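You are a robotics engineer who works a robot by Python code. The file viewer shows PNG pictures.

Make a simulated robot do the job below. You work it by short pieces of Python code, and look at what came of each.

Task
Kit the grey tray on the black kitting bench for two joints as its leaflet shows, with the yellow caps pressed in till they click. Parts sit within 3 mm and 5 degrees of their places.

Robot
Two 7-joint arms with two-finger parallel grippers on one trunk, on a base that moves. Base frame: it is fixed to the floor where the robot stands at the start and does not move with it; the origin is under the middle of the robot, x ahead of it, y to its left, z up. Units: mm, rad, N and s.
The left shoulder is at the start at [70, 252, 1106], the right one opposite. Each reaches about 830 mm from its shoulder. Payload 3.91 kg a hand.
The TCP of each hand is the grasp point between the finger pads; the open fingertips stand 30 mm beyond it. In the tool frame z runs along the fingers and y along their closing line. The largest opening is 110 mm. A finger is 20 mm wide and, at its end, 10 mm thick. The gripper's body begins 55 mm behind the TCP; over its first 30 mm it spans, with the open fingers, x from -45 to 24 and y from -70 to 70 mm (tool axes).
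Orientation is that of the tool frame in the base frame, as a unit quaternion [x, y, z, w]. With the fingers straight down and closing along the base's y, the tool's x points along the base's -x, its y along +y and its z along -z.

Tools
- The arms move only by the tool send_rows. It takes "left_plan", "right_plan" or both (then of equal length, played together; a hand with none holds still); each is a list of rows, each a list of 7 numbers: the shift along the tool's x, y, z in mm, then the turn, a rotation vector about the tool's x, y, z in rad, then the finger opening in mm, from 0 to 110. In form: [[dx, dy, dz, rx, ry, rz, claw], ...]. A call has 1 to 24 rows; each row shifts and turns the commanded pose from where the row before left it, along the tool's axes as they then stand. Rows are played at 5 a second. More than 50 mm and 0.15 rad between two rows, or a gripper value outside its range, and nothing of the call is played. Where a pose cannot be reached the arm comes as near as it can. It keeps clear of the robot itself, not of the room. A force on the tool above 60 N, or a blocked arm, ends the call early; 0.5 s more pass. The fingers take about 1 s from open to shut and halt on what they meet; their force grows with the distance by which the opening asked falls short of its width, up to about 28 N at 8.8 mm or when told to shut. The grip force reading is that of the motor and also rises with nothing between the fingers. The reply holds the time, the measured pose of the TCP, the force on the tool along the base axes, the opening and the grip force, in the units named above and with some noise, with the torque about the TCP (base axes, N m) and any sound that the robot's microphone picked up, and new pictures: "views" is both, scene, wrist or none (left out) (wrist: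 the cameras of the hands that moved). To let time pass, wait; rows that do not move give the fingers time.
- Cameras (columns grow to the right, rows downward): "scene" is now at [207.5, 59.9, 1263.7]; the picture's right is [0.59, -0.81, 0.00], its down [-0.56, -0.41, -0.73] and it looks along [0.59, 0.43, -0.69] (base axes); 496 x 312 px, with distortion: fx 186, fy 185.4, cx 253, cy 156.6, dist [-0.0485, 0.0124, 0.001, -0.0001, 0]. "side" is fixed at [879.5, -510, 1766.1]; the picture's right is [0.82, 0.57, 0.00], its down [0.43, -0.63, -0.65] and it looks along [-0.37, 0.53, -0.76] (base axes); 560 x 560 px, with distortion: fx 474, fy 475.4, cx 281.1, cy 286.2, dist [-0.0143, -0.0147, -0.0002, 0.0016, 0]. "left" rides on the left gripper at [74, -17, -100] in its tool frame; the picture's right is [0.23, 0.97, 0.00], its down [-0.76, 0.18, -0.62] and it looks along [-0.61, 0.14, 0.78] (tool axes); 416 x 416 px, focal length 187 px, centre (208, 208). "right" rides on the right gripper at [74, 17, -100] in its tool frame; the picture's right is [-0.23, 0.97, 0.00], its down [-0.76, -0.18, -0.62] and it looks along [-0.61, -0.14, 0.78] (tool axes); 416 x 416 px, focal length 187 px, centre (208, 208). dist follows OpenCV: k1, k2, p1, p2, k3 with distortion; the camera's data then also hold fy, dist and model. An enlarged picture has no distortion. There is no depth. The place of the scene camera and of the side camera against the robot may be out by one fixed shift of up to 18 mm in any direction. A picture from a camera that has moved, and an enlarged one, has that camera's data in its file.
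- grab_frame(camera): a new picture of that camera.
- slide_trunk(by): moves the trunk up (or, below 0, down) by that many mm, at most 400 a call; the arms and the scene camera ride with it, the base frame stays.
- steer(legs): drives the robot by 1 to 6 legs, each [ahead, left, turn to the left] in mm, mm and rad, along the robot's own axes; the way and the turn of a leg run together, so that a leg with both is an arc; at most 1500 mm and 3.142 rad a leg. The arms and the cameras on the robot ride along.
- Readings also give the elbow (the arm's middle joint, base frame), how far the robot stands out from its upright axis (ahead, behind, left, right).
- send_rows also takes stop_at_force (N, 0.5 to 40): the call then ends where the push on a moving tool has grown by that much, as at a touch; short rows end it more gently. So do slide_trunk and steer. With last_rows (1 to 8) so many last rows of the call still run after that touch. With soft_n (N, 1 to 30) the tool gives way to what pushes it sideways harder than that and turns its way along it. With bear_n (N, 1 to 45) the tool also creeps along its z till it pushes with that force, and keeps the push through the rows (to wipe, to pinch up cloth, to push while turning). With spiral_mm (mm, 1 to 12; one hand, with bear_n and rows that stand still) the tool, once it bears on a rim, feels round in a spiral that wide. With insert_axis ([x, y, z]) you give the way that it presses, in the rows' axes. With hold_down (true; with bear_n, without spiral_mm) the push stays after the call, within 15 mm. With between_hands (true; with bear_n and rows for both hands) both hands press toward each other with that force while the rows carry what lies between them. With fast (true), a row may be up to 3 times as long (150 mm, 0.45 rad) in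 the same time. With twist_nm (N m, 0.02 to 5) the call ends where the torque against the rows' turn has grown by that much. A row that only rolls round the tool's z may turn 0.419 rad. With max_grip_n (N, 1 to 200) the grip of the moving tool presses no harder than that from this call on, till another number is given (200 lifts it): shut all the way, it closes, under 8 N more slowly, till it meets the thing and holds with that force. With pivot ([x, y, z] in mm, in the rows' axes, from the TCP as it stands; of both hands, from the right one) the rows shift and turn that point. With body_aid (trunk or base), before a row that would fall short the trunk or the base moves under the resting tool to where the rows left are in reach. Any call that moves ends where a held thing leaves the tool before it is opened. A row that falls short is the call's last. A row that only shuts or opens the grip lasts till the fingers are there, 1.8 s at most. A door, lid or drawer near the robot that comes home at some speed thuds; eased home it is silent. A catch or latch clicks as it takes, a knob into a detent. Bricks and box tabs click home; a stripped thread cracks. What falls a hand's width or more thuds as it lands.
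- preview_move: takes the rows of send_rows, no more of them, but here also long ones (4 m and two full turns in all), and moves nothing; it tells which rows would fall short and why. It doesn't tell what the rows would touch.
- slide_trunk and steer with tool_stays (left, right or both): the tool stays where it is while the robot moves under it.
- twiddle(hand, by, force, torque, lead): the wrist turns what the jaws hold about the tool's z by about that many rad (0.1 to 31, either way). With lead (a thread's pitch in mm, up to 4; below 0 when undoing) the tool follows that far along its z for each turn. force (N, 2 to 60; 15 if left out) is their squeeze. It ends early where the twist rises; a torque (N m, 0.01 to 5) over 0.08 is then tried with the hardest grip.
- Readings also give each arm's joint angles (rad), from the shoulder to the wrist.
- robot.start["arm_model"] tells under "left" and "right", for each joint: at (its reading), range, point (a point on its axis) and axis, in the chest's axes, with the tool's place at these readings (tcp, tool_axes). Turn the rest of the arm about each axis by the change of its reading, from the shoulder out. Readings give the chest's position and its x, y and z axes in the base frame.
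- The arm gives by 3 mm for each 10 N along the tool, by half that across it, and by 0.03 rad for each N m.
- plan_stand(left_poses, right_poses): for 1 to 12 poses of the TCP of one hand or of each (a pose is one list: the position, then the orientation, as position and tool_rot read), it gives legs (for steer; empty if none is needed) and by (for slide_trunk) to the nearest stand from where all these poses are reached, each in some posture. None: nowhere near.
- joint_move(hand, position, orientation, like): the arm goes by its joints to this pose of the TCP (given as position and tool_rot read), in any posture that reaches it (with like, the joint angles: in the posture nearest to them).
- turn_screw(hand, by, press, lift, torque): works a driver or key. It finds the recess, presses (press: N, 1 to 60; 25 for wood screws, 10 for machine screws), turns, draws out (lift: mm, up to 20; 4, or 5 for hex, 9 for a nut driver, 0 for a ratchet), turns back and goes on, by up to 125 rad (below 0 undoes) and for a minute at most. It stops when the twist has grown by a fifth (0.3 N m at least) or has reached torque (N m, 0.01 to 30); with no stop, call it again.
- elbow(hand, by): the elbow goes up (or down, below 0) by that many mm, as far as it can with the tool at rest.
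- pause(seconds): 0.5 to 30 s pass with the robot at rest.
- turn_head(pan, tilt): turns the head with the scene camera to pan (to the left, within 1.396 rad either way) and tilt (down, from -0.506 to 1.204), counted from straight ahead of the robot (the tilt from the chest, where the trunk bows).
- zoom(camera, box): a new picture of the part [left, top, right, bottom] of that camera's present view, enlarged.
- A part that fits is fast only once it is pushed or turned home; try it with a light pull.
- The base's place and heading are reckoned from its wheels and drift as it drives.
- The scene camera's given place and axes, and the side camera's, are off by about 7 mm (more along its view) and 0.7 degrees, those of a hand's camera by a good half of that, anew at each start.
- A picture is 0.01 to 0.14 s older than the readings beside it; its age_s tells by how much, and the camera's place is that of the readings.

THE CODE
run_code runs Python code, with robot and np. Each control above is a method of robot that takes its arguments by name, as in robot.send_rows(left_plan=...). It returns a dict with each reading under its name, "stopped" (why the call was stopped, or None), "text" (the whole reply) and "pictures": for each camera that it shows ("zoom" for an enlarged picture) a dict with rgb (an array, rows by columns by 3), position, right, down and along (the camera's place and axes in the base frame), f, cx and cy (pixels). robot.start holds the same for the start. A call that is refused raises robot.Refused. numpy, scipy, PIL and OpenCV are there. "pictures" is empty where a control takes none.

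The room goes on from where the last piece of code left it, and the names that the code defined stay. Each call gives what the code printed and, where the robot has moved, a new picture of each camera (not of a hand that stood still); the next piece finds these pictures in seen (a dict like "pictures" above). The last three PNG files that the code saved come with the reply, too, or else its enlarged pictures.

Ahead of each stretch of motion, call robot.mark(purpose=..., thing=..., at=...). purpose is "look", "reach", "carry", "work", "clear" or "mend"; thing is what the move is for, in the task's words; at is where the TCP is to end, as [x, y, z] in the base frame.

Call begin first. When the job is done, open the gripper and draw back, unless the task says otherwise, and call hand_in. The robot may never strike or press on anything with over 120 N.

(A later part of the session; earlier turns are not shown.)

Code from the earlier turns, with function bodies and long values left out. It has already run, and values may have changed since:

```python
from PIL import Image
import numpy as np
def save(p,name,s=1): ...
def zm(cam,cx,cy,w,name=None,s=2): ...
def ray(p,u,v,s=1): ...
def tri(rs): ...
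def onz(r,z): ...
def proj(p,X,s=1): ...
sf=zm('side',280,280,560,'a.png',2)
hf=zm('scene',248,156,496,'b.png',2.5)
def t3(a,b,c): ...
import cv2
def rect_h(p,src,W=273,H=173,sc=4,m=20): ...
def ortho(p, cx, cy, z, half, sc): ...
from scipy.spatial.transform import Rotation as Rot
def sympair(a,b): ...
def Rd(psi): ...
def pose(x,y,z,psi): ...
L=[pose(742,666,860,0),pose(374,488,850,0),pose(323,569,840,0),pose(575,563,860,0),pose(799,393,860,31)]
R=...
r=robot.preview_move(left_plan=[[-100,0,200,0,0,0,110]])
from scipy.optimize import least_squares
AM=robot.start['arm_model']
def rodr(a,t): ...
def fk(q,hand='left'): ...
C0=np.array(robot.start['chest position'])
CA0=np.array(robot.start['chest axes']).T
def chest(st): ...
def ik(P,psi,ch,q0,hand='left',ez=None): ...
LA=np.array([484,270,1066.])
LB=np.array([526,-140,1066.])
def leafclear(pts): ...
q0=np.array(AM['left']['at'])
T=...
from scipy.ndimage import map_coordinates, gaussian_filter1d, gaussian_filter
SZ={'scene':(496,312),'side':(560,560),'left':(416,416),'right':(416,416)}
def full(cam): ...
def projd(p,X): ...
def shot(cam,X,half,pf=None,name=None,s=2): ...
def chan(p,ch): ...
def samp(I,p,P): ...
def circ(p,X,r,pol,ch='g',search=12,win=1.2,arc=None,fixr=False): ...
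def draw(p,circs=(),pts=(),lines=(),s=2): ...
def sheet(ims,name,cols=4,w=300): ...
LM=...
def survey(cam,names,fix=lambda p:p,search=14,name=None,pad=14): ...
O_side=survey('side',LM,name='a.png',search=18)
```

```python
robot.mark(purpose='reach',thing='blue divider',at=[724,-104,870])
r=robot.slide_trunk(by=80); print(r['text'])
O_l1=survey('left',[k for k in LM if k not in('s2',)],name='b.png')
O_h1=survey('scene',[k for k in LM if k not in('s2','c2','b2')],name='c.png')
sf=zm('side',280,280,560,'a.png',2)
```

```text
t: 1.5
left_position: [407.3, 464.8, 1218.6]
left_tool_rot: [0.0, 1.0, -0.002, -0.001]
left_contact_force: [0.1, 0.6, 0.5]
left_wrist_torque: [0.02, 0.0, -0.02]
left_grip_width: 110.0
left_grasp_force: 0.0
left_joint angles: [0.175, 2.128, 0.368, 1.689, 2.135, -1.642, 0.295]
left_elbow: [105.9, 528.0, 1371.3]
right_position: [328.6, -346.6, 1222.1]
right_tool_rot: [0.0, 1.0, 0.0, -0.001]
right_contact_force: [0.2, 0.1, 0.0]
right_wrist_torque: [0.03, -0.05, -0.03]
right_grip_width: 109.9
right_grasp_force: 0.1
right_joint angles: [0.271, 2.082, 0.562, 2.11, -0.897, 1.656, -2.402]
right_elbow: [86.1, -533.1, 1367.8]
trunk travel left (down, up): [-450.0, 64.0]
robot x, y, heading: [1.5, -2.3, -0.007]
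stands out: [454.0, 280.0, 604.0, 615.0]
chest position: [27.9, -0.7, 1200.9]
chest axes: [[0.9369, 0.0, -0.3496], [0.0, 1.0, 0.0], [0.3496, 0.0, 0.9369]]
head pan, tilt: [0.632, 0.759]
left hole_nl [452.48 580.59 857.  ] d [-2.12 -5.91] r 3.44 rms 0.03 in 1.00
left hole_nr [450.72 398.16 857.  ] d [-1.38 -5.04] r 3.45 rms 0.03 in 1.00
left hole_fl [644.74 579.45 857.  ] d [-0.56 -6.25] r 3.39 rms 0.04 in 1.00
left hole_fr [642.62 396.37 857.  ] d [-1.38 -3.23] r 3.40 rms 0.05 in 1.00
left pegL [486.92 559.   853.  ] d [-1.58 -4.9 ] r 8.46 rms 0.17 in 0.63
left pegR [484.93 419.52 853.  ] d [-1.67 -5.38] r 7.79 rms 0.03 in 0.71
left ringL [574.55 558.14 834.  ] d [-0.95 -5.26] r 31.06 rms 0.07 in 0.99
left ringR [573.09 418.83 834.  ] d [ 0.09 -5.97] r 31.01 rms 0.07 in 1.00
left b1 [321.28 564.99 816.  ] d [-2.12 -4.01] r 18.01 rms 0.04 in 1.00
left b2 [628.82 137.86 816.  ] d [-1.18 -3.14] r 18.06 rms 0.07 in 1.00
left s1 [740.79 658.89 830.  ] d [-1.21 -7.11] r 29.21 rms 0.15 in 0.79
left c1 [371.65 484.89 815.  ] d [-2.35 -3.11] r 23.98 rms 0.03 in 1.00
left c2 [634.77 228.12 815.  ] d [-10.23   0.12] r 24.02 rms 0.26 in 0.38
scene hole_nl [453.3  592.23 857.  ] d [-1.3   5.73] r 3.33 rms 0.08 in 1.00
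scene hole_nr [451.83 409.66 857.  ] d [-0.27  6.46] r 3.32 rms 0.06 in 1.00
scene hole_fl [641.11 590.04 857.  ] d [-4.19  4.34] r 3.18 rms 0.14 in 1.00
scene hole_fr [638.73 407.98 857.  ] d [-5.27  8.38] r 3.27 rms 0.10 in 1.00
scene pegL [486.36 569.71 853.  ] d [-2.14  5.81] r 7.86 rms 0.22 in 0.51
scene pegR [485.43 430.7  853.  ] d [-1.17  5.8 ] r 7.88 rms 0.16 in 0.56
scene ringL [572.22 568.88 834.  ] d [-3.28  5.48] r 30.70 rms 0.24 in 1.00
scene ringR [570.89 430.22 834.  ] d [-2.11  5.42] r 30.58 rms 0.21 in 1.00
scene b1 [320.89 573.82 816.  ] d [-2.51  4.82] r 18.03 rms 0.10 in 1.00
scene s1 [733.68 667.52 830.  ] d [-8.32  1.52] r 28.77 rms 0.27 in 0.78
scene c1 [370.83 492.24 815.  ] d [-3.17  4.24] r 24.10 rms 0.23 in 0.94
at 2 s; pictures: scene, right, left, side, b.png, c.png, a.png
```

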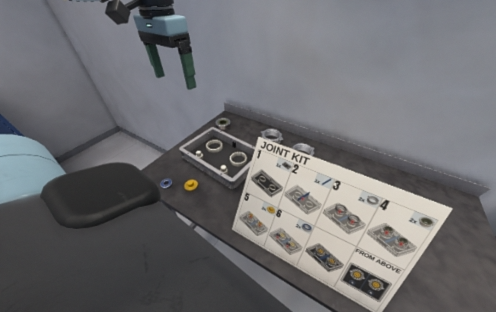

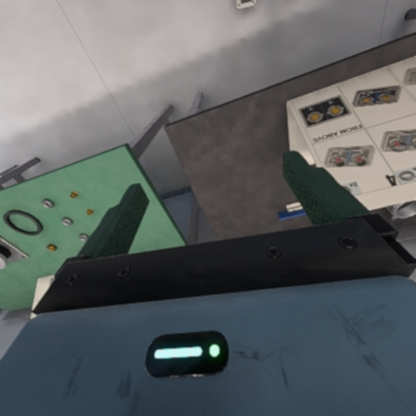

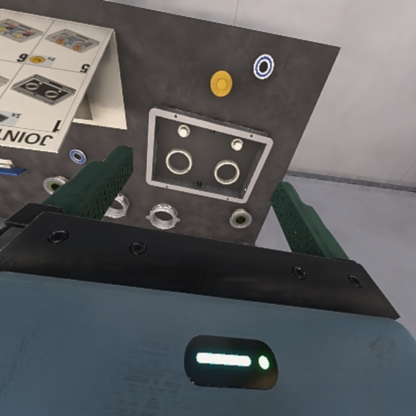

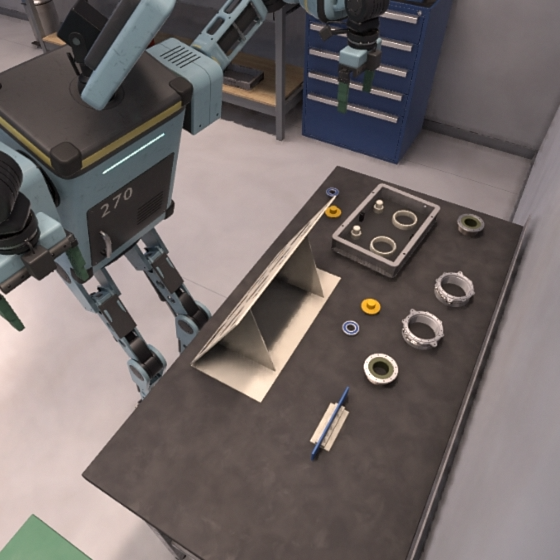

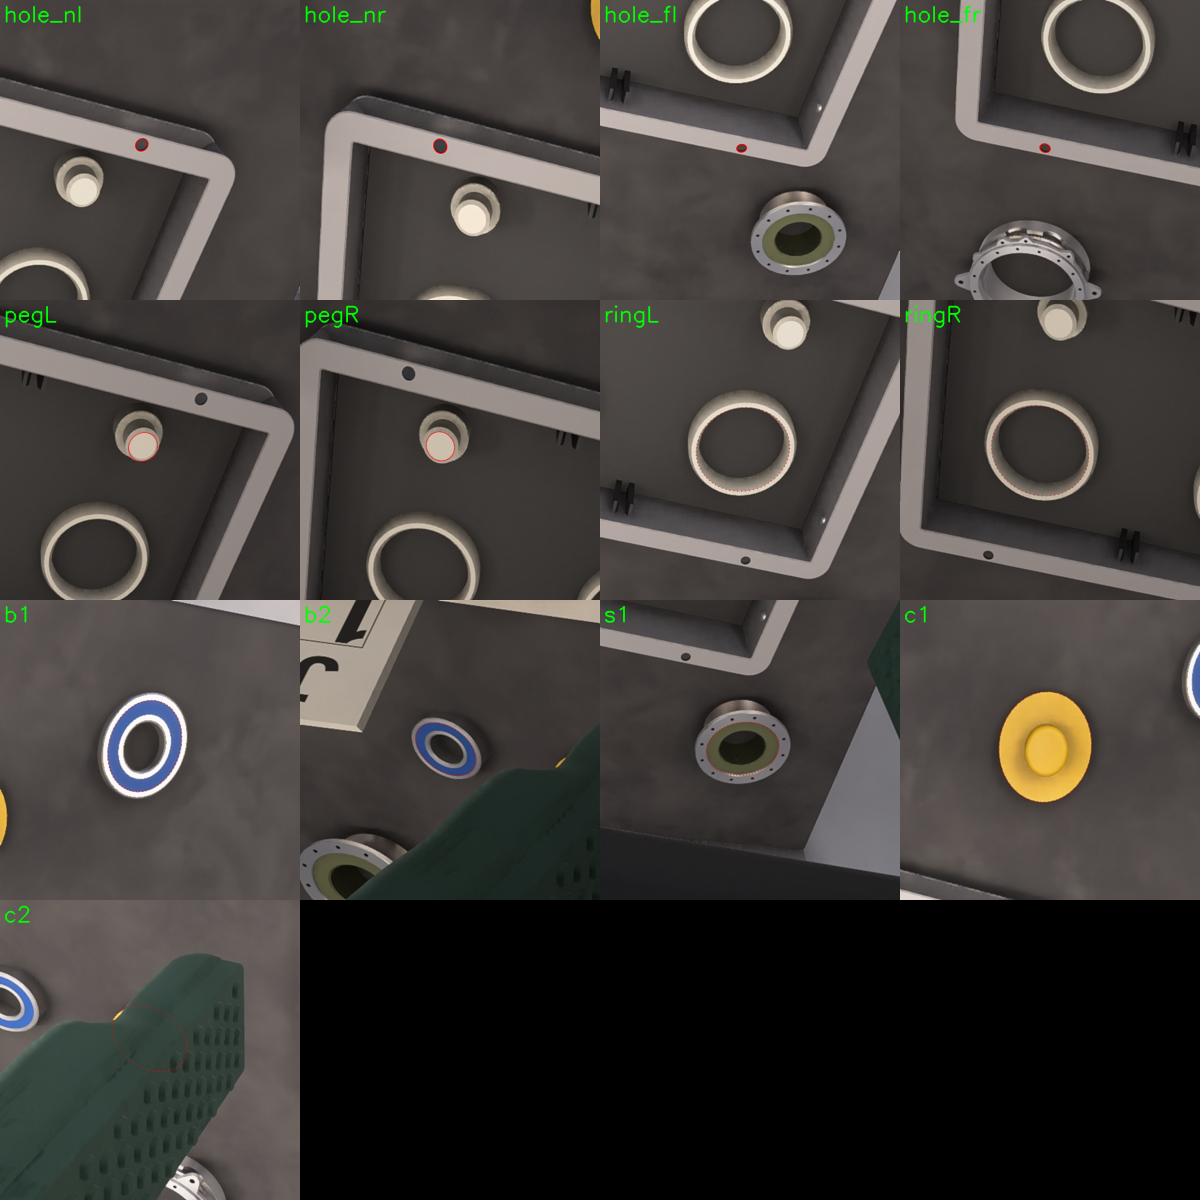

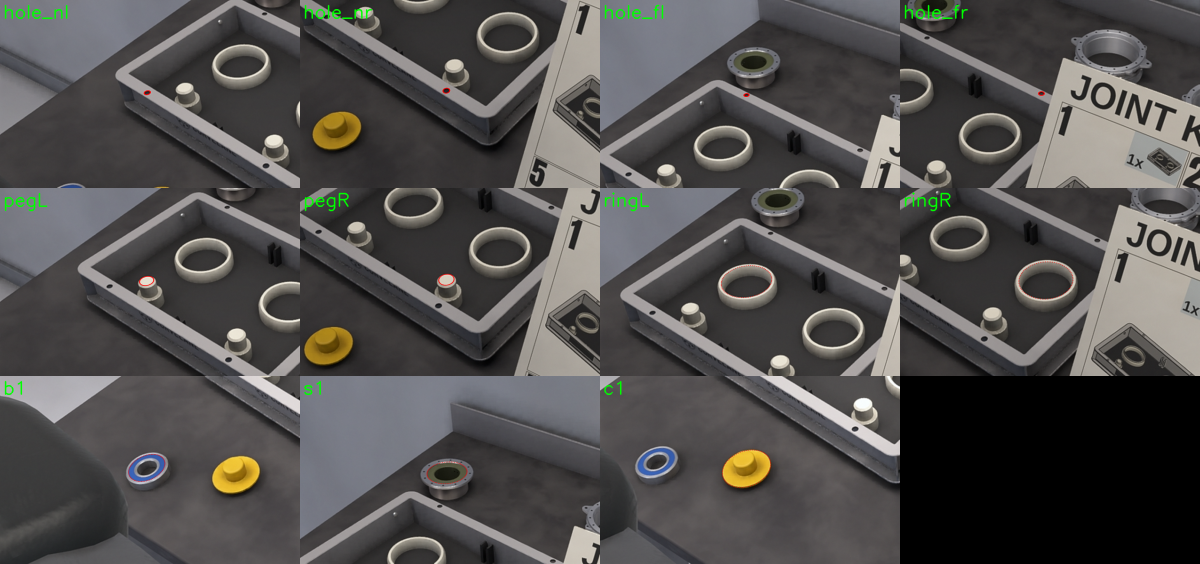

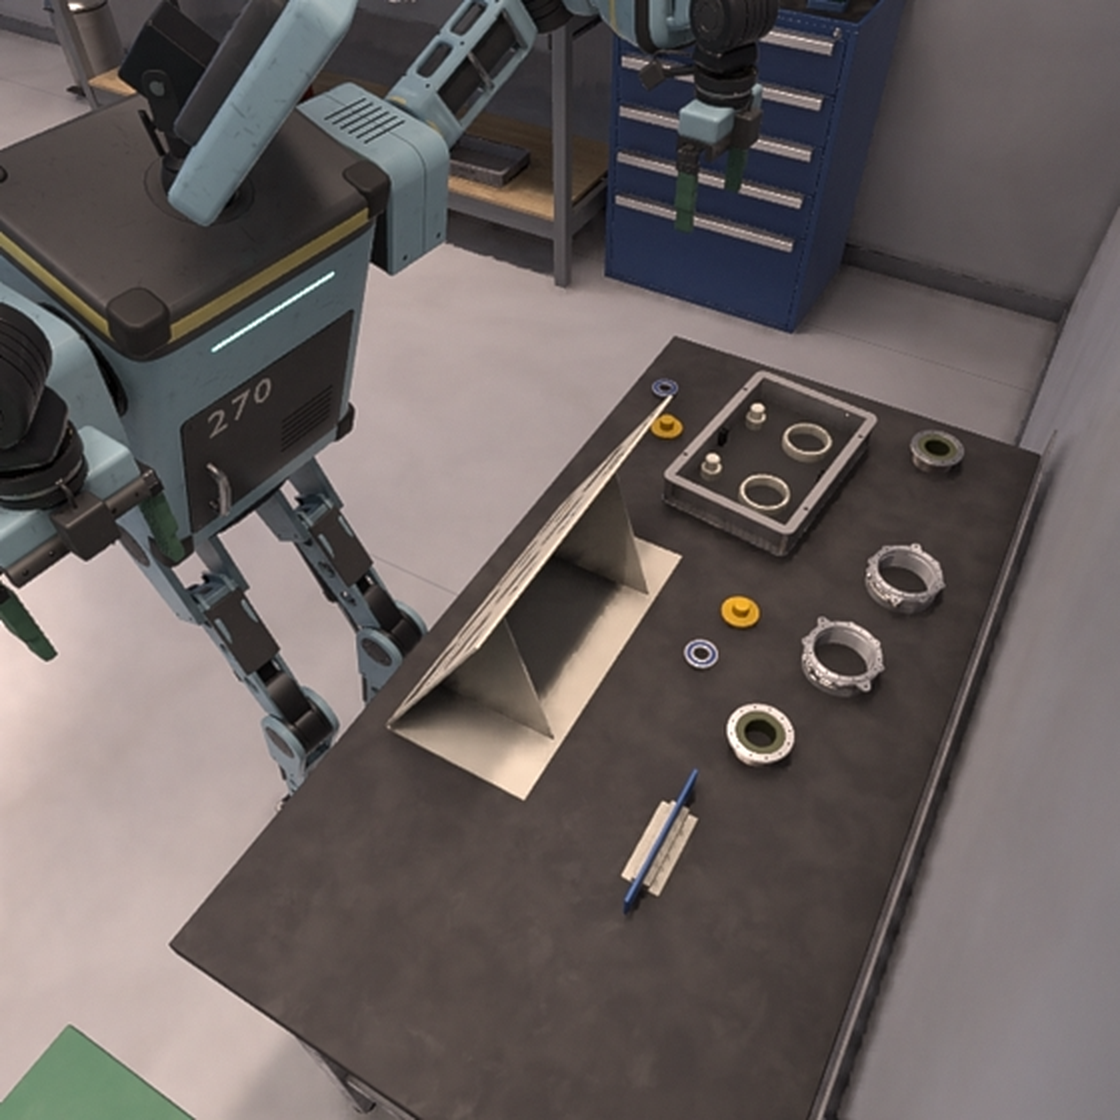

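```python
C0=np.array(r['chest position']); CA0=np.array(r['chest axes']).T; q0=np.array(r['left_joint angles']); last=r
print('thigh cover top',sympair((220,605),(330,513)),'hip block',sympair((222,570),(322,482)),'knee front',sympair((322,730),(415,635)),'panel',sympair((193,533),(335,440)))
print('leg foot',onz(ray(hf,470,620,2.5),0))
T={'div':(724,-104,858,-85),'div_up':(724,-104,960,-85),'divp':(549,493,860,0),'h1':(799,393,850,31),'h1p':(573,424,860,-156),'h1p_up':(573,424,930,-156),'h2':(783,227,850,-102),'s1':(742,666,855,24),'s2':(741,68,855,-30),'c1':(374,488,845,0),'c1up':(374,488,930,0),'c2':(645,228,845,0),'b1':(323,569,836,0),'b2':(630,141,836,-30),'pegR':(487,424,865,0),'pegRup':(487,424,920,0),'ringL':(575,563,860,24)}
for sh,th in [((320,275),-40),((315,270),-50)]:
    off=(chest((0,0,th))[1]@np.array([20,252,0])+chest((0,0,th))[0])
    st=(sh[0]-off[0],sh[1]-off[1],th); ch=chest(st); print(st)
    for k,v in T.items():
        out=[]
        for ez in (None,1500):
            qq=q0.copy(); qq[6]+=np.radians(v[3])
            q,e,pts=ik(np.array(v[:3]),v[3],ch,qq,ez=ez); out.append(f"{q} e={e:.1f} el={pts[3].round()} clr={leafclear(pts):.0f}")
        print(k,*out)
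import time
for i in range(3):
    time.sleep(0.3); p=full('left'); print(p['position'],p['along']*100,p['age_s'])
```

```text
thigh cover top (array([  8.3 , 111.13, 725.18]), [0.5, 0.5]) hip block (array([ 29.33,  99.14, 808.89]), [3.4, 3.4]) knee front (array([149.2 , 110.05, 515.88]), [0.3, 0.3]) panel (array([ 47.77, 119.43, 898.1 ]), [9.1, 9.1])
leg foot [308.27 672.26   0.  ]
(np.float64(122.74069294758974), np.float64(112.47135998476162), -40)
div [-1.1   2.52  1.    1.45  1.73 -0.99 -0.02] e=57.7 el=[ 650.  226. 1209.] clr=136 [-1.1   2.52  1.    1.45  1.73 -0.99 -0.02] e=57.7 el=[ 650.  226. 1209.] clr=136
div_up [-1.1   2.52  1.27  1.4   1.7  -1.3  -0.04] e=28.4 el=[ 649.  223. 1217.] clr=139 [-1.1   2.52  1.27  1.4   1.7  -1.3  -0.04] e=28.4 el=[ 649.  223. 1217.] clr=139
divp [ 0.14  2.19 -1.35  2.19  2.01  0.04  0.38] e=0.0 el=[ 538.  468. 1357.] clr=204 [ 0.15  2.19 -1.35  2.19  2.13  0.03  0.27] e=0.0 el=[ 536.  470. 1358.] clr=204
h1 [-0.21  1.51  0.15  1.46  1.57 -1.15  1.11] e=0.0 el=[ 547.  519. 1165.] clr=171 [-1.1   1.56  0.98  1.46  1.63 -1.09  1.11] e=0.0 el=[ 552.  515. 1180.] clr=173
h1p [-0.75  0.7   0.92  2.26  1.09 -1.55 -2.08] e=0.0 el=[ 311.  586. 1071.] clr=179 [-1.1   0.87  1.    2.26  1.19 -1.25 -1.95] e=0.0 el=[ 347.  606. 1156.] clr=179
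h1p_up [-0.64  0.67  1.13  2.35  1.21 -1.83 -2.1 ] e=0.0 el=[ 314.  577. 1051.] clr=186 [-1.1   0.81  1.25  2.35  1.35 -1.46 -1.98] e=0.0 el=[ 328.  607. 1161.] clr=186
h2 [-0.69  2.11  0.25  1.6   1.93 -0.75 -0.86] e=0.0 el=[ 630.  382. 1258.] clr=166 [-0.66  2.47 -0.15  1.6   2.68 -0.45 -1.32] e=0.0 el=[ 635.  285. 1305.] clr=175
s1 [-0.66  1.17  0.91  0.97  1.48 -1.33  0.19] e=0.0 el=[ 459.  570. 1120.] clr=187 [-1.1   1.28  0.95  0.97  1.85 -1.13  0.17] e=0.0 el=[ 476.  569. 1168.] clr=191
s2 [-0.81  2.52  0.37  1.59  2.08 -0.67  0.67] e=0.0 el=[ 643.  247. 1276.] clr=165 [-0.81  2.52  0.37  1.59  2.08 -0.67  0.67] e=0.0 el=[ 643.  247. 1276.] clr=165
c1 [ 0.91  2.18 -2.3   2.46 -0.21 -0.38  2.07] e=0.3 el=[ 421.  563. 1331.] clr=208 [ 0.81  2.13 -2.25  2.46 -0.36 -0.41  2.26] e=0.1 el=[ 443.  555. 1328.] clr=208
c1up [ 0.73  2.49 -2.15  2.46  2.65  0.01 -0.83] e=33.0 el=[ 381.  514. 1420.] clr=208 [ 0.73  2.49 -2.15  2.46  2.81  0.   -0.99] e=33.0 el=[ 381.  514. 1420.] clr=208
c2 [-0.55  1.81  0.25  2.12  1.32 -0.93  1.47] e=0.0 el=[ 593.  466. 1225.] clr=150 [-0.54  2.52 -0.23  2.12  1.51 -0.18  1.69] e=0.0 el=[ 622.  284. 1338.] clr=154
b1 [ 0.79  2.04 -2.52  2.24 -1.14 -0.46  2.95] e=4.4 el=[ 456.  559. 1307.] clr=207 [ 0.79  2.04 -2.52  2.24 -1.14 -0.46  2.95] e=4.4 el=[ 456.  559. 1307.] clr=207
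b2 [-0.83  2.14  0.49  2.08  1.36 -0.82  1.22] e=0.0 el=[ 639.  362. 1241.] clr=137 [-0.67  2.52  0.1   2.08  1.5  -0.4   1.32] e=0.0 el=[ 633.  263. 1309.] clr=134
pegR [ 1.02  2.18 -1.82  2.46  0.94 -0.57  1.25] e=6.2 el=[ 424.  567. 1319.] clr=159 [ 0.59  2.14 -1.57  2.46  0.66 -0.39  1.64] e=6.3 el=[ 483.  525. 1345.] clr=159
pegRup [ 1.25  2.38 -1.77  2.46  1.39 -0.78  0.79] e=27.0 el=[ 348.  581. 1326.] clr=180 [ 0.72  2.34 -1.57  2.46  1.39 -0.38  0.92] e=27.0 el=[ 430.  522. 1390.] clr=180
ringL [-0.32  2.2  -1.27  1.94  1.24  0.44  1.68] e=0.0 el=[ 592.  420. 1323.] clr=191 [ 0.31  2.13 -1.52  1.94  0.02  0.19  2.7 ] e=0.0 el=[ 518.  497. 1346.] clr=205
(np.float64(92.51470290364), np.float64(144.19425442395556), -50)
div [-1.1   2.52  0.88  1.23  1.9  -1.   -0.13] e=15.4 el=[ 632.  166. 1206.] clr=135 [-1.1   2.52  0.88  1.23  1.9  -1.   -0.13] e=15.4 el=[ 632.  166. 1206.] clr=135
div_up [-0.93  2.52  0.9   1.24  1.97 -1.19 -0.15] e=0.0 el=[ 628.  170. 1254.] clr=158 [-0.93  2.52  0.9   1.24  1.97 -1.19 -0.15] e=0.0 el=[ 628.  170. 1254.] clr=158
divp [ 0.19  2.17 -1.56  2.17  1.57  0.16  0.88] e=0.0 el=[ 557.  437. 1353.] clr=203 [ 0.43  2.17 -1.67  2.17  1.06  0.01  1.33] e=0.0 el=[ 528.  469. 1357.] clr=207
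h1 [-0.45  1.22  0.66  1.43  1.35 -1.36  1.06] e=0.0 el=[ 525.  516. 1110.] clr=161 [-1.1   1.38  1.    1.43  1.62 -1.12  1.08] e=0.0 el=[ 547.  510. 1174.] clr=171
h1p [ 0.01  2.22 -1.24  2.24  2.29  0.1  -2.37] e=0.0 el=[ 576.  399. 1358.] clr=177 [ 0.05  2.21 -1.26  2.24  2.51  0.08 -2.61] e=0.0 el=[ 572.  406. 1358.] clr=177
h1p_up [-0.11  2.49 -1.29  2.33  1.31  0.3  -1.34] e=0.0 el=[ 563.  323. 1412.] clr=186 [ 0.16  2.44 -1.34  2.33  0.52  0.1  -0.63] e=0.0 el=[ 531.  382. 1423.] clr=186
h2 [ 0.38  1.3  -0.2   1.57  1.3  -1.4  -0.85] e=0.0 el=[ 580.  451. 1100.] clr=127 [ 2.33  1.43 -2.52  1.57  1.63 -1.03 -0.81] e=0.0 el=[ 609.  428. 1197.] clr=152
s1 [-0.86  1.05  1.04  0.91  1.56 -1.29  0.16] e=0.0 el=[ 464.  562. 1130.] clr=187 [-1.1   1.13  0.97  0.91  1.86 -1.15  0.14] e=0.0 el=[ 477.  561. 1163.] clr=190
s2 [-0.75  2.33  0.29  1.57  2.07 -0.69  0.66] e=0.0 el=[ 639.  250. 1273.] clr=164 [-0.71  2.52  0.06  1.57  2.43 -0.53  0.44] e=0.0 el=[ 625.  202. 1298.] clr=176
c1 [ 1.11  2.32 -2.52  2.44 -0.08 -0.35  1.93] e=0.1 el=[ 404.  560. 1334.] clr=212 [ 0.98  2.21 -2.48  2.44 -0.42 -0.39  2.33] e=0.1 el=[ 446.  546. 1329.] clr=211
c1up [ 0.44  2.3  -2.24  2.46  1.64  0.42  0.3 ] e=28.1 el=[ 496.  467. 1395.] clr=211 [ 0.78  2.52 -2.32  2.46  1.7   0.07  0.15] e=28.1 el=[ 399.  501. 1420.] clr=212
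c2 [-0.4   1.28  0.38  2.11  1.18 -1.35  1.29] e=0.0 el=[ 537.  506. 1112.] clr=135 [-1.1   1.47  0.93  2.11  1.27 -1.13  1.38] e=0.0 el=[ 565.  491. 1175.] clr=142
b1 [ 0.67  1.92 -2.52  2.32 -0.95 -0.63  2.95] e=38.3 el=[ 525.  515. 1281.] clr=199 [ 0.67  1.92 -2.52  2.32 -0.95 -0.63  2.95] e=38.3 el=[ 524.  515. 1281.] clr=199
b2 [-0.7   1.94  0.35  2.07  1.36 -0.85  1.18] e=0.0 el=[ 632.  369. 1234.] clr=136 [-0.59  2.52 -0.13  2.07  1.6  -0.23  1.29] e=0.0 el=[ 618.  217. 1325.] clr=132
pegR [ 1.09  2.28 -1.98  2.46  0.9  -0.52  1.33] e=0.9 el=[ 433.  551. 1331.] clr=155 [ 0.47  2.17 -1.66  2.46  0.12 -0.29  2.28] e=1.0 el=[ 524.  473. 1357.] clr=155
pegRup [ 0.35  2.37 -1.6   2.46  2.69  0.06 -0.27] e=21.2 el=[ 509.  433. 1412.] clr=175 [ 0.36  2.37 -1.61  2.46  2.81  0.06 -0.4 ] e=21.2 el=[ 507.  434. 1412.] clr=175
ringL [-0.26  2.11 -1.46  1.92  1.31  0.54  1.66] e=0.0 el=[ 601.  398. 1310.] clr=187 [ 0.43  2.12 -1.78  1.92  0.48  0.23  2.29] e=0.0 el=[ 533.  475. 1343.] clr=205
[ 335.4  446.8 1317.7] [ 60.6   14.06 -78.29] 0.037
[ 335.4  446.8 1317.7] [ 60.6   14.06 -78.29] 0.037
[ 335.4  446.8 1317.7] [ 60.6   14.06 -78.29] 0.037
at 2 s; pictures: none, as the robot has not moved
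```

```python
def leg_to(cur,tgt):
    th=tgt[2]-cur[2]; c,s=np.cos(cur[2]),np.sin(cur[2])
    d=np.array([[c,s],[-s,c]])@(np.array(tgt[:2])-np.array(cur[:2]))
    V=np.eye(2) if abs(th)<1e-4 else np.array([[np.sin(th),-(1-np.cos(th))],[1-np.cos(th),np.sin(th)]])/th
    a=np.linalg.solve(V,d); return [float(a[0]),float(a[1]),float(th)]
# keep finger pictures for calibration
fin110=[zm('left',120,170,70),zm('left',290,200,70)]; fin110_r=last
leg=leg_to([0,0,0],[120,-20,np.radians(-45)]); print(leg)
robot.mark(purpose='reach',thing='blue divider',at=[724,-104,870])
last=robot.steer(legs=[leg]); print(last['text'])
```

```text
[121.62111551019687, 28.16270082447649, -0.7853981633974483]
t: 4.1
left_position: [734.6, 39.5, 1219.0]
left_tool_rot: [0.37, 0.929, 0.0, 0.001]
left_contact_force: [-0.8, 0.1, 0.0]
left_wrist_torque: [-0.01, -0.04, 0.0]
left_grip_width: 110.0
left_grasp_force: 0.1
left_joint angles: [0.176, 2.128, 0.37, 1.688, 2.135, -1.642, 0.295]
left_elbow: [563.5, 290.1, 1371.4]
right_position: [118.8, -495.1, 1225.1]
right_tool_rot: [0.37, 0.929, 0.0, 0.001]
right_contact_force: [-0.2, 0.0, -0.6]
right_wrist_torque: [0.01, 0.0, 0.02]
right_grip_width: 109.9
right_grasp_force: 0.1
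right_joint angles: [0.274, 2.082, 0.564, 2.108, -0.897, 1.656, -2.402]
right_elbow: [-184.0, -468.1, 1369.1]
trunk travel left (down, up): [-451.0, 63.0]
robot x, y, heading: [120.3, -18.9, -0.75]
stands out: [452.0, 280.0, 604.0, 615.0]
chest position: [140.2, -38.4, 1201.1]
chest axes: [[0.6806, -0.6443, -0.3487], [0.6875, 0.7262, 0.0002], [0.2531, -0.2399, 0.9372]]
head pan, tilt: [0.632, 0.759]
at 4 s; pictures: scene, right, left, side, 103_zoom.png, 104_zoom.png
```

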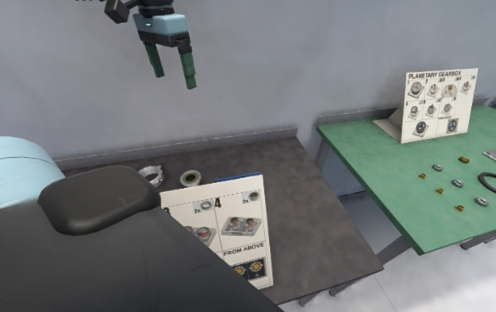

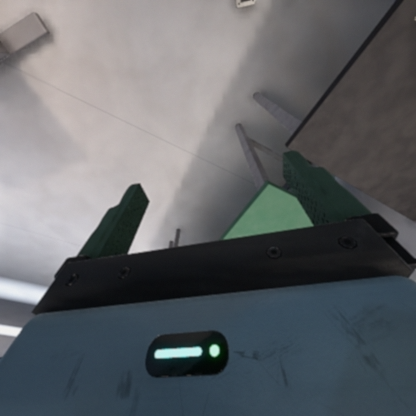

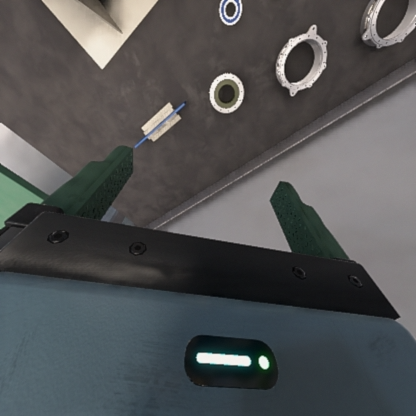

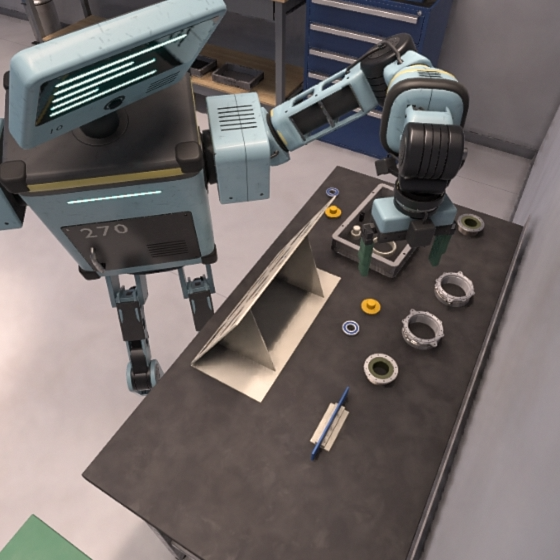

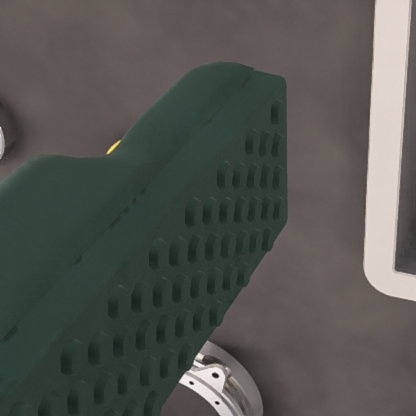

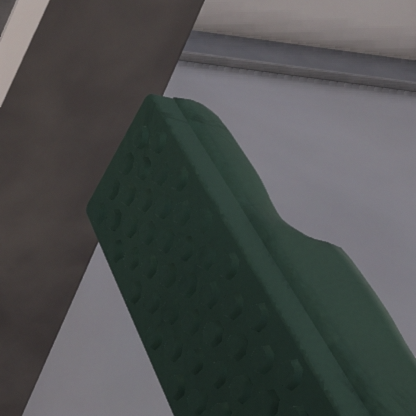

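```python
def holes(p,X,R,n,hr=1.3,search=12):
    I=gaussian_filter(chan(p,'g'),0.5); X=np.array(X,float); pix=np.linalg.norm(X-p['position'])/p['f']
    sc=5; half=R+search+6; N=int(2*half*sc); g=(np.arange(N)+.5)/sc-half
    GX,GY=np.meshgrid(g,g,indexing='ij'); O=samp(I,p,X+np.stack([GX,GY,0*GX],-1)); O=np.nan_to_num(O,nan=np.nanmean(O)).astype(np.float32)
    k=int((2*hr+1.2+pix)*sc)|1
    cl=cv2.morphologyEx(O,cv2.MORPH_CLOSE,cv2.getStructuringElement(cv2.MORPH_ELLIPSE,(k,k)))
    Dk=(cl-O)/(cl+15); Ds=np.sqrt(np.maximum(gaussian_filter(Dk,0.7*sc),0))
    best=(-1,)
    gs=np.arange(-search,search+.01,0.5); SX,SY=np.meshgrid(gs,gs,indexing='ij')
    for RR in (R*0.985,R,R*1.015):
      for ph in np.linspace(0,2*np.pi/n,16,endpoint=False):
        a=ph+np.arange(n)*2*np.pi/n
        v=map_coordinates(Ds,[(SX[...,None]+RR*np.cos(a)+half)*sc-.5,(SY[...,None]+RR*np.sin(a)+half)*sc-.5],order=1)
        a2=a+np.pi/n
        v=(v-map_coordinates(Ds,[(SX[...,None]+RR*np.cos(a2)+half)*sc-.5,(SY[...,None]+RR*np.sin(a2)+half)*sc-.5],order=1)).mean(-1)
        i=np.unravel_index(v.argmax(),v.shape)
        if v[i]>best[0]: best=(v[i],SX[i],SY[i],RR,ph)
    c=np.array(best[1:])
    for it in range(3):
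        a=c[3]+np.arange(n)*2*np.pi/n; E=[];ix=[]
        for j in range(n):
            hx,hy=c[0]+c[2]*np.cos(a[j]),c[1]+c[2]*np.sin(a[j])
            m=(GX-hx)**2+(GY-hy)**2<(hr+0.7)**2; w=Dk[m]
            if w.max()<0.2: continue
            w=np.maximum(w-0.4*w.max(),0); E.append([(GX[m]*w).sum()/w.sum(),(GY[m]*w).sum()/w.sum()]); ix.append(j)
        if len(ix)<4: return X,R,9,0,0
        E=np.array(E); aj=np.array(ix)*2*np.pi/n
        s=least_squares(lambda c:(E-c[:2]-c[2]*np.stack([np.cos(aj+c[3]),np.sin(aj+c[3])],1)).ravel(),c,loss='cauchy',f_scale=0.15); c=s.x
    e=np.linalg.norm(s.fun.reshape(-1,2),axis=1); inl=e<0.5
    return X+[c[0],c[1],0],c[2],float(np.sqrt(np.mean(e[inl]**2))) if inl.any() else 9,inl.sum()/n,np.degrees(c[3])%(360/n)
LM['s1']=[[742,666,830],33.5,12,'H'];LM['s2']=[[745,70,830],33.5,12,'H'];LM['h1']=[[795,390,838],41.5,16,'H'];LM['h2']=[[780,224,838],41.5,16,'H']
def survey(cam,names,fix=lambda p:p,search=14,name=None,pad=14):
    pf=fix(dict(full(cam),cam=cam)); out={}; ims=[]
    for k in names:
        X,r,pol,ch=LM[k]; p0=shot(cam,X,r+pad,pf)
        if p0 is None: continue
        p=fix(p0); ph=0; pts=[]
        if ch=='H':
            c,rr,rms,fr,ph=holes(p,X,r,pol,search=search); a=np.radians(ph)+np.arange(pol)*2*np.pi/pol; pts=c+rr*np.stack([np.cos(a),np.sin(a),0*a],1)
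        else: c,rr,rms,fr=circ(p,X,r,pol,ch,search=search,win=0.6 if k[:3]=='peg' else 1.2)
        print(cam,k,c,'d',(c-X)[:2],'r %.2f rms %.2f in %.2f ph %.1f'%(rr,rms,fr,ph))
        out[k]=dict(p={a:b for a,b in p0.items() if a!='rgb'},uv=proj(p,c),ang=rr/np.linalg.norm(c-p['position']),rms=rms,fr=fr,c=c,ph=ph,r=rr)
        im=draw(p,[(c,rr)] if ch!='H' else [],pts); cv2.putText(im,k,(10,60),0,2,(0,255,0),3); ims.append(im)
    if name and ims: sheet(ims,name)
    return out
O_side.update(survey('side',['s1','s2','h1','h2'],search=16))
O_l2=survey('left',['s2','h1','h2','b2'],search=20,name='a.png',pad=20); R_l2=last
dS=shot('side',[724,-104,840],100,name='b.png'); dL2=shot('left',[724,-104,840],100,name='c.png',s=2.5)
```

```text
side s1 [746.   663.27 830.  ] d [ 4.   -2.73] r 33.52 rms 0.09 in 1.00 ph 3.1
side s2 [750.7   74.55 830.  ] d [5.7  4.55] r 33.61 rms 0.06 in 1.00 ph 7.8
side h1 [799.39 396.53 838.  ] d [4.39 6.53] r 41.75 rms 0.09 in 1.00 ph 14.7
side h2 [784.1  229.98 838.  ] d [4.1  5.98] r 41.81 rms 0.07 in 1.00 ph 16.5
left s2 [746.17  79.57 830.  ] d [1.17 9.57] r 33.58 rms 0.03 in 1.00 ph 8.9
left h1 [787.14 404.02 838.  ] d [-7.86 14.02] r 41.79 rms 0.06 in 0.44 ph 15.9
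left h2 [775.07 237.49 838.  ] d [-4.93 13.49] r 41.66 rms 0.08 in 1.00 ph 17.6
left b2 [630.42 147.34 816.  ] d [0.42 6.34] r 17.94 rms 0.03 in 0.71 ph 0.0
at 4 s; pictures: a.png, b.png, c.png
```

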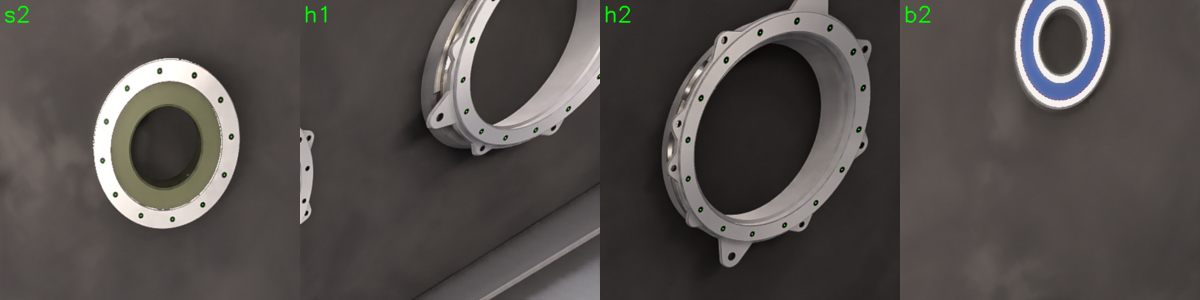

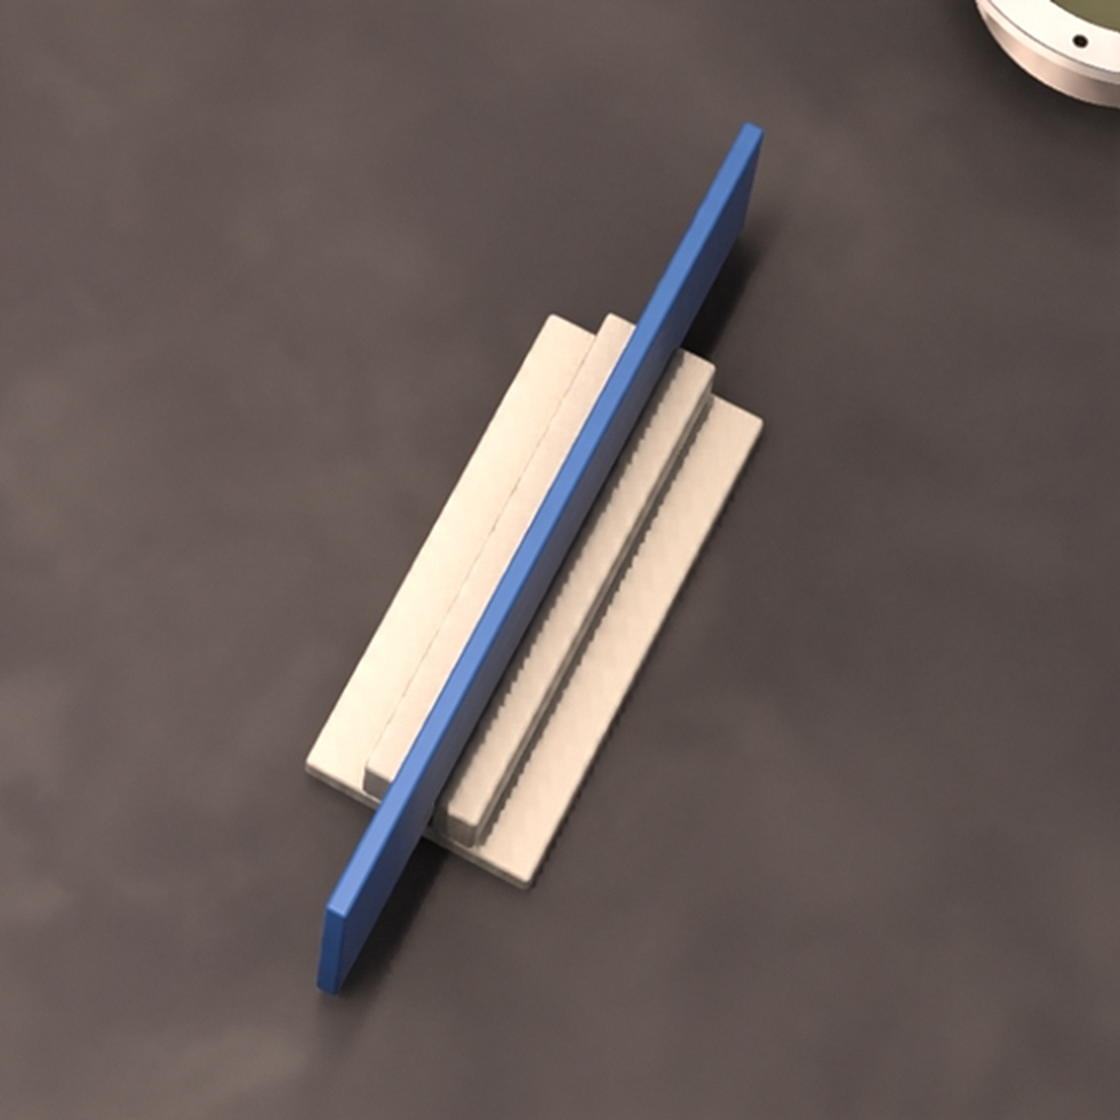

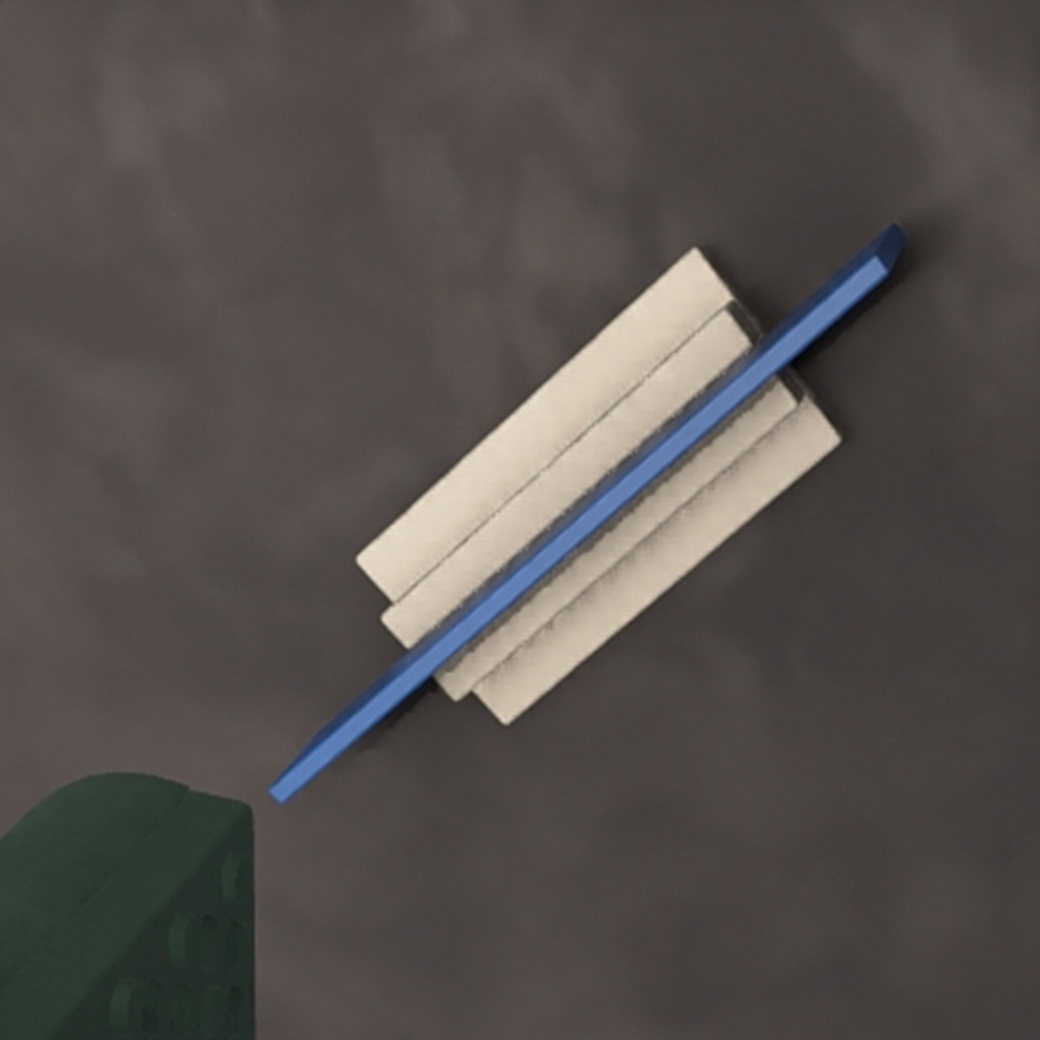

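```python
def crop(p,u0,v0,w,s,name=None,gain=1.0,grid=10):
    I=np.asarray(p['rgb']).astype(np.float32)[v0:v0+w,u0:u0+w]
    im=cv2.resize(np.clip(I*gain,0,255).astype(np.uint8),None,fx=s,fy=s,interpolation=cv2.INTER_CUBIC)
    if name: Image.fromarray(im).save(name)
    return im
fa=zm('left',120,170,70); fb=zm('left',290,200,70)
Image.fromarray(np.hstack([crop(fin110[0],150,40,220,3,gain=2),crop(fb,40,60,220,3,gain=1.8)])).save('a.png')
hS=shot('side',np.array(last['left_position'])+[0,0,10],85,name='b.png')
```

```text
at 4 s; pictures: a.png, b.png
```

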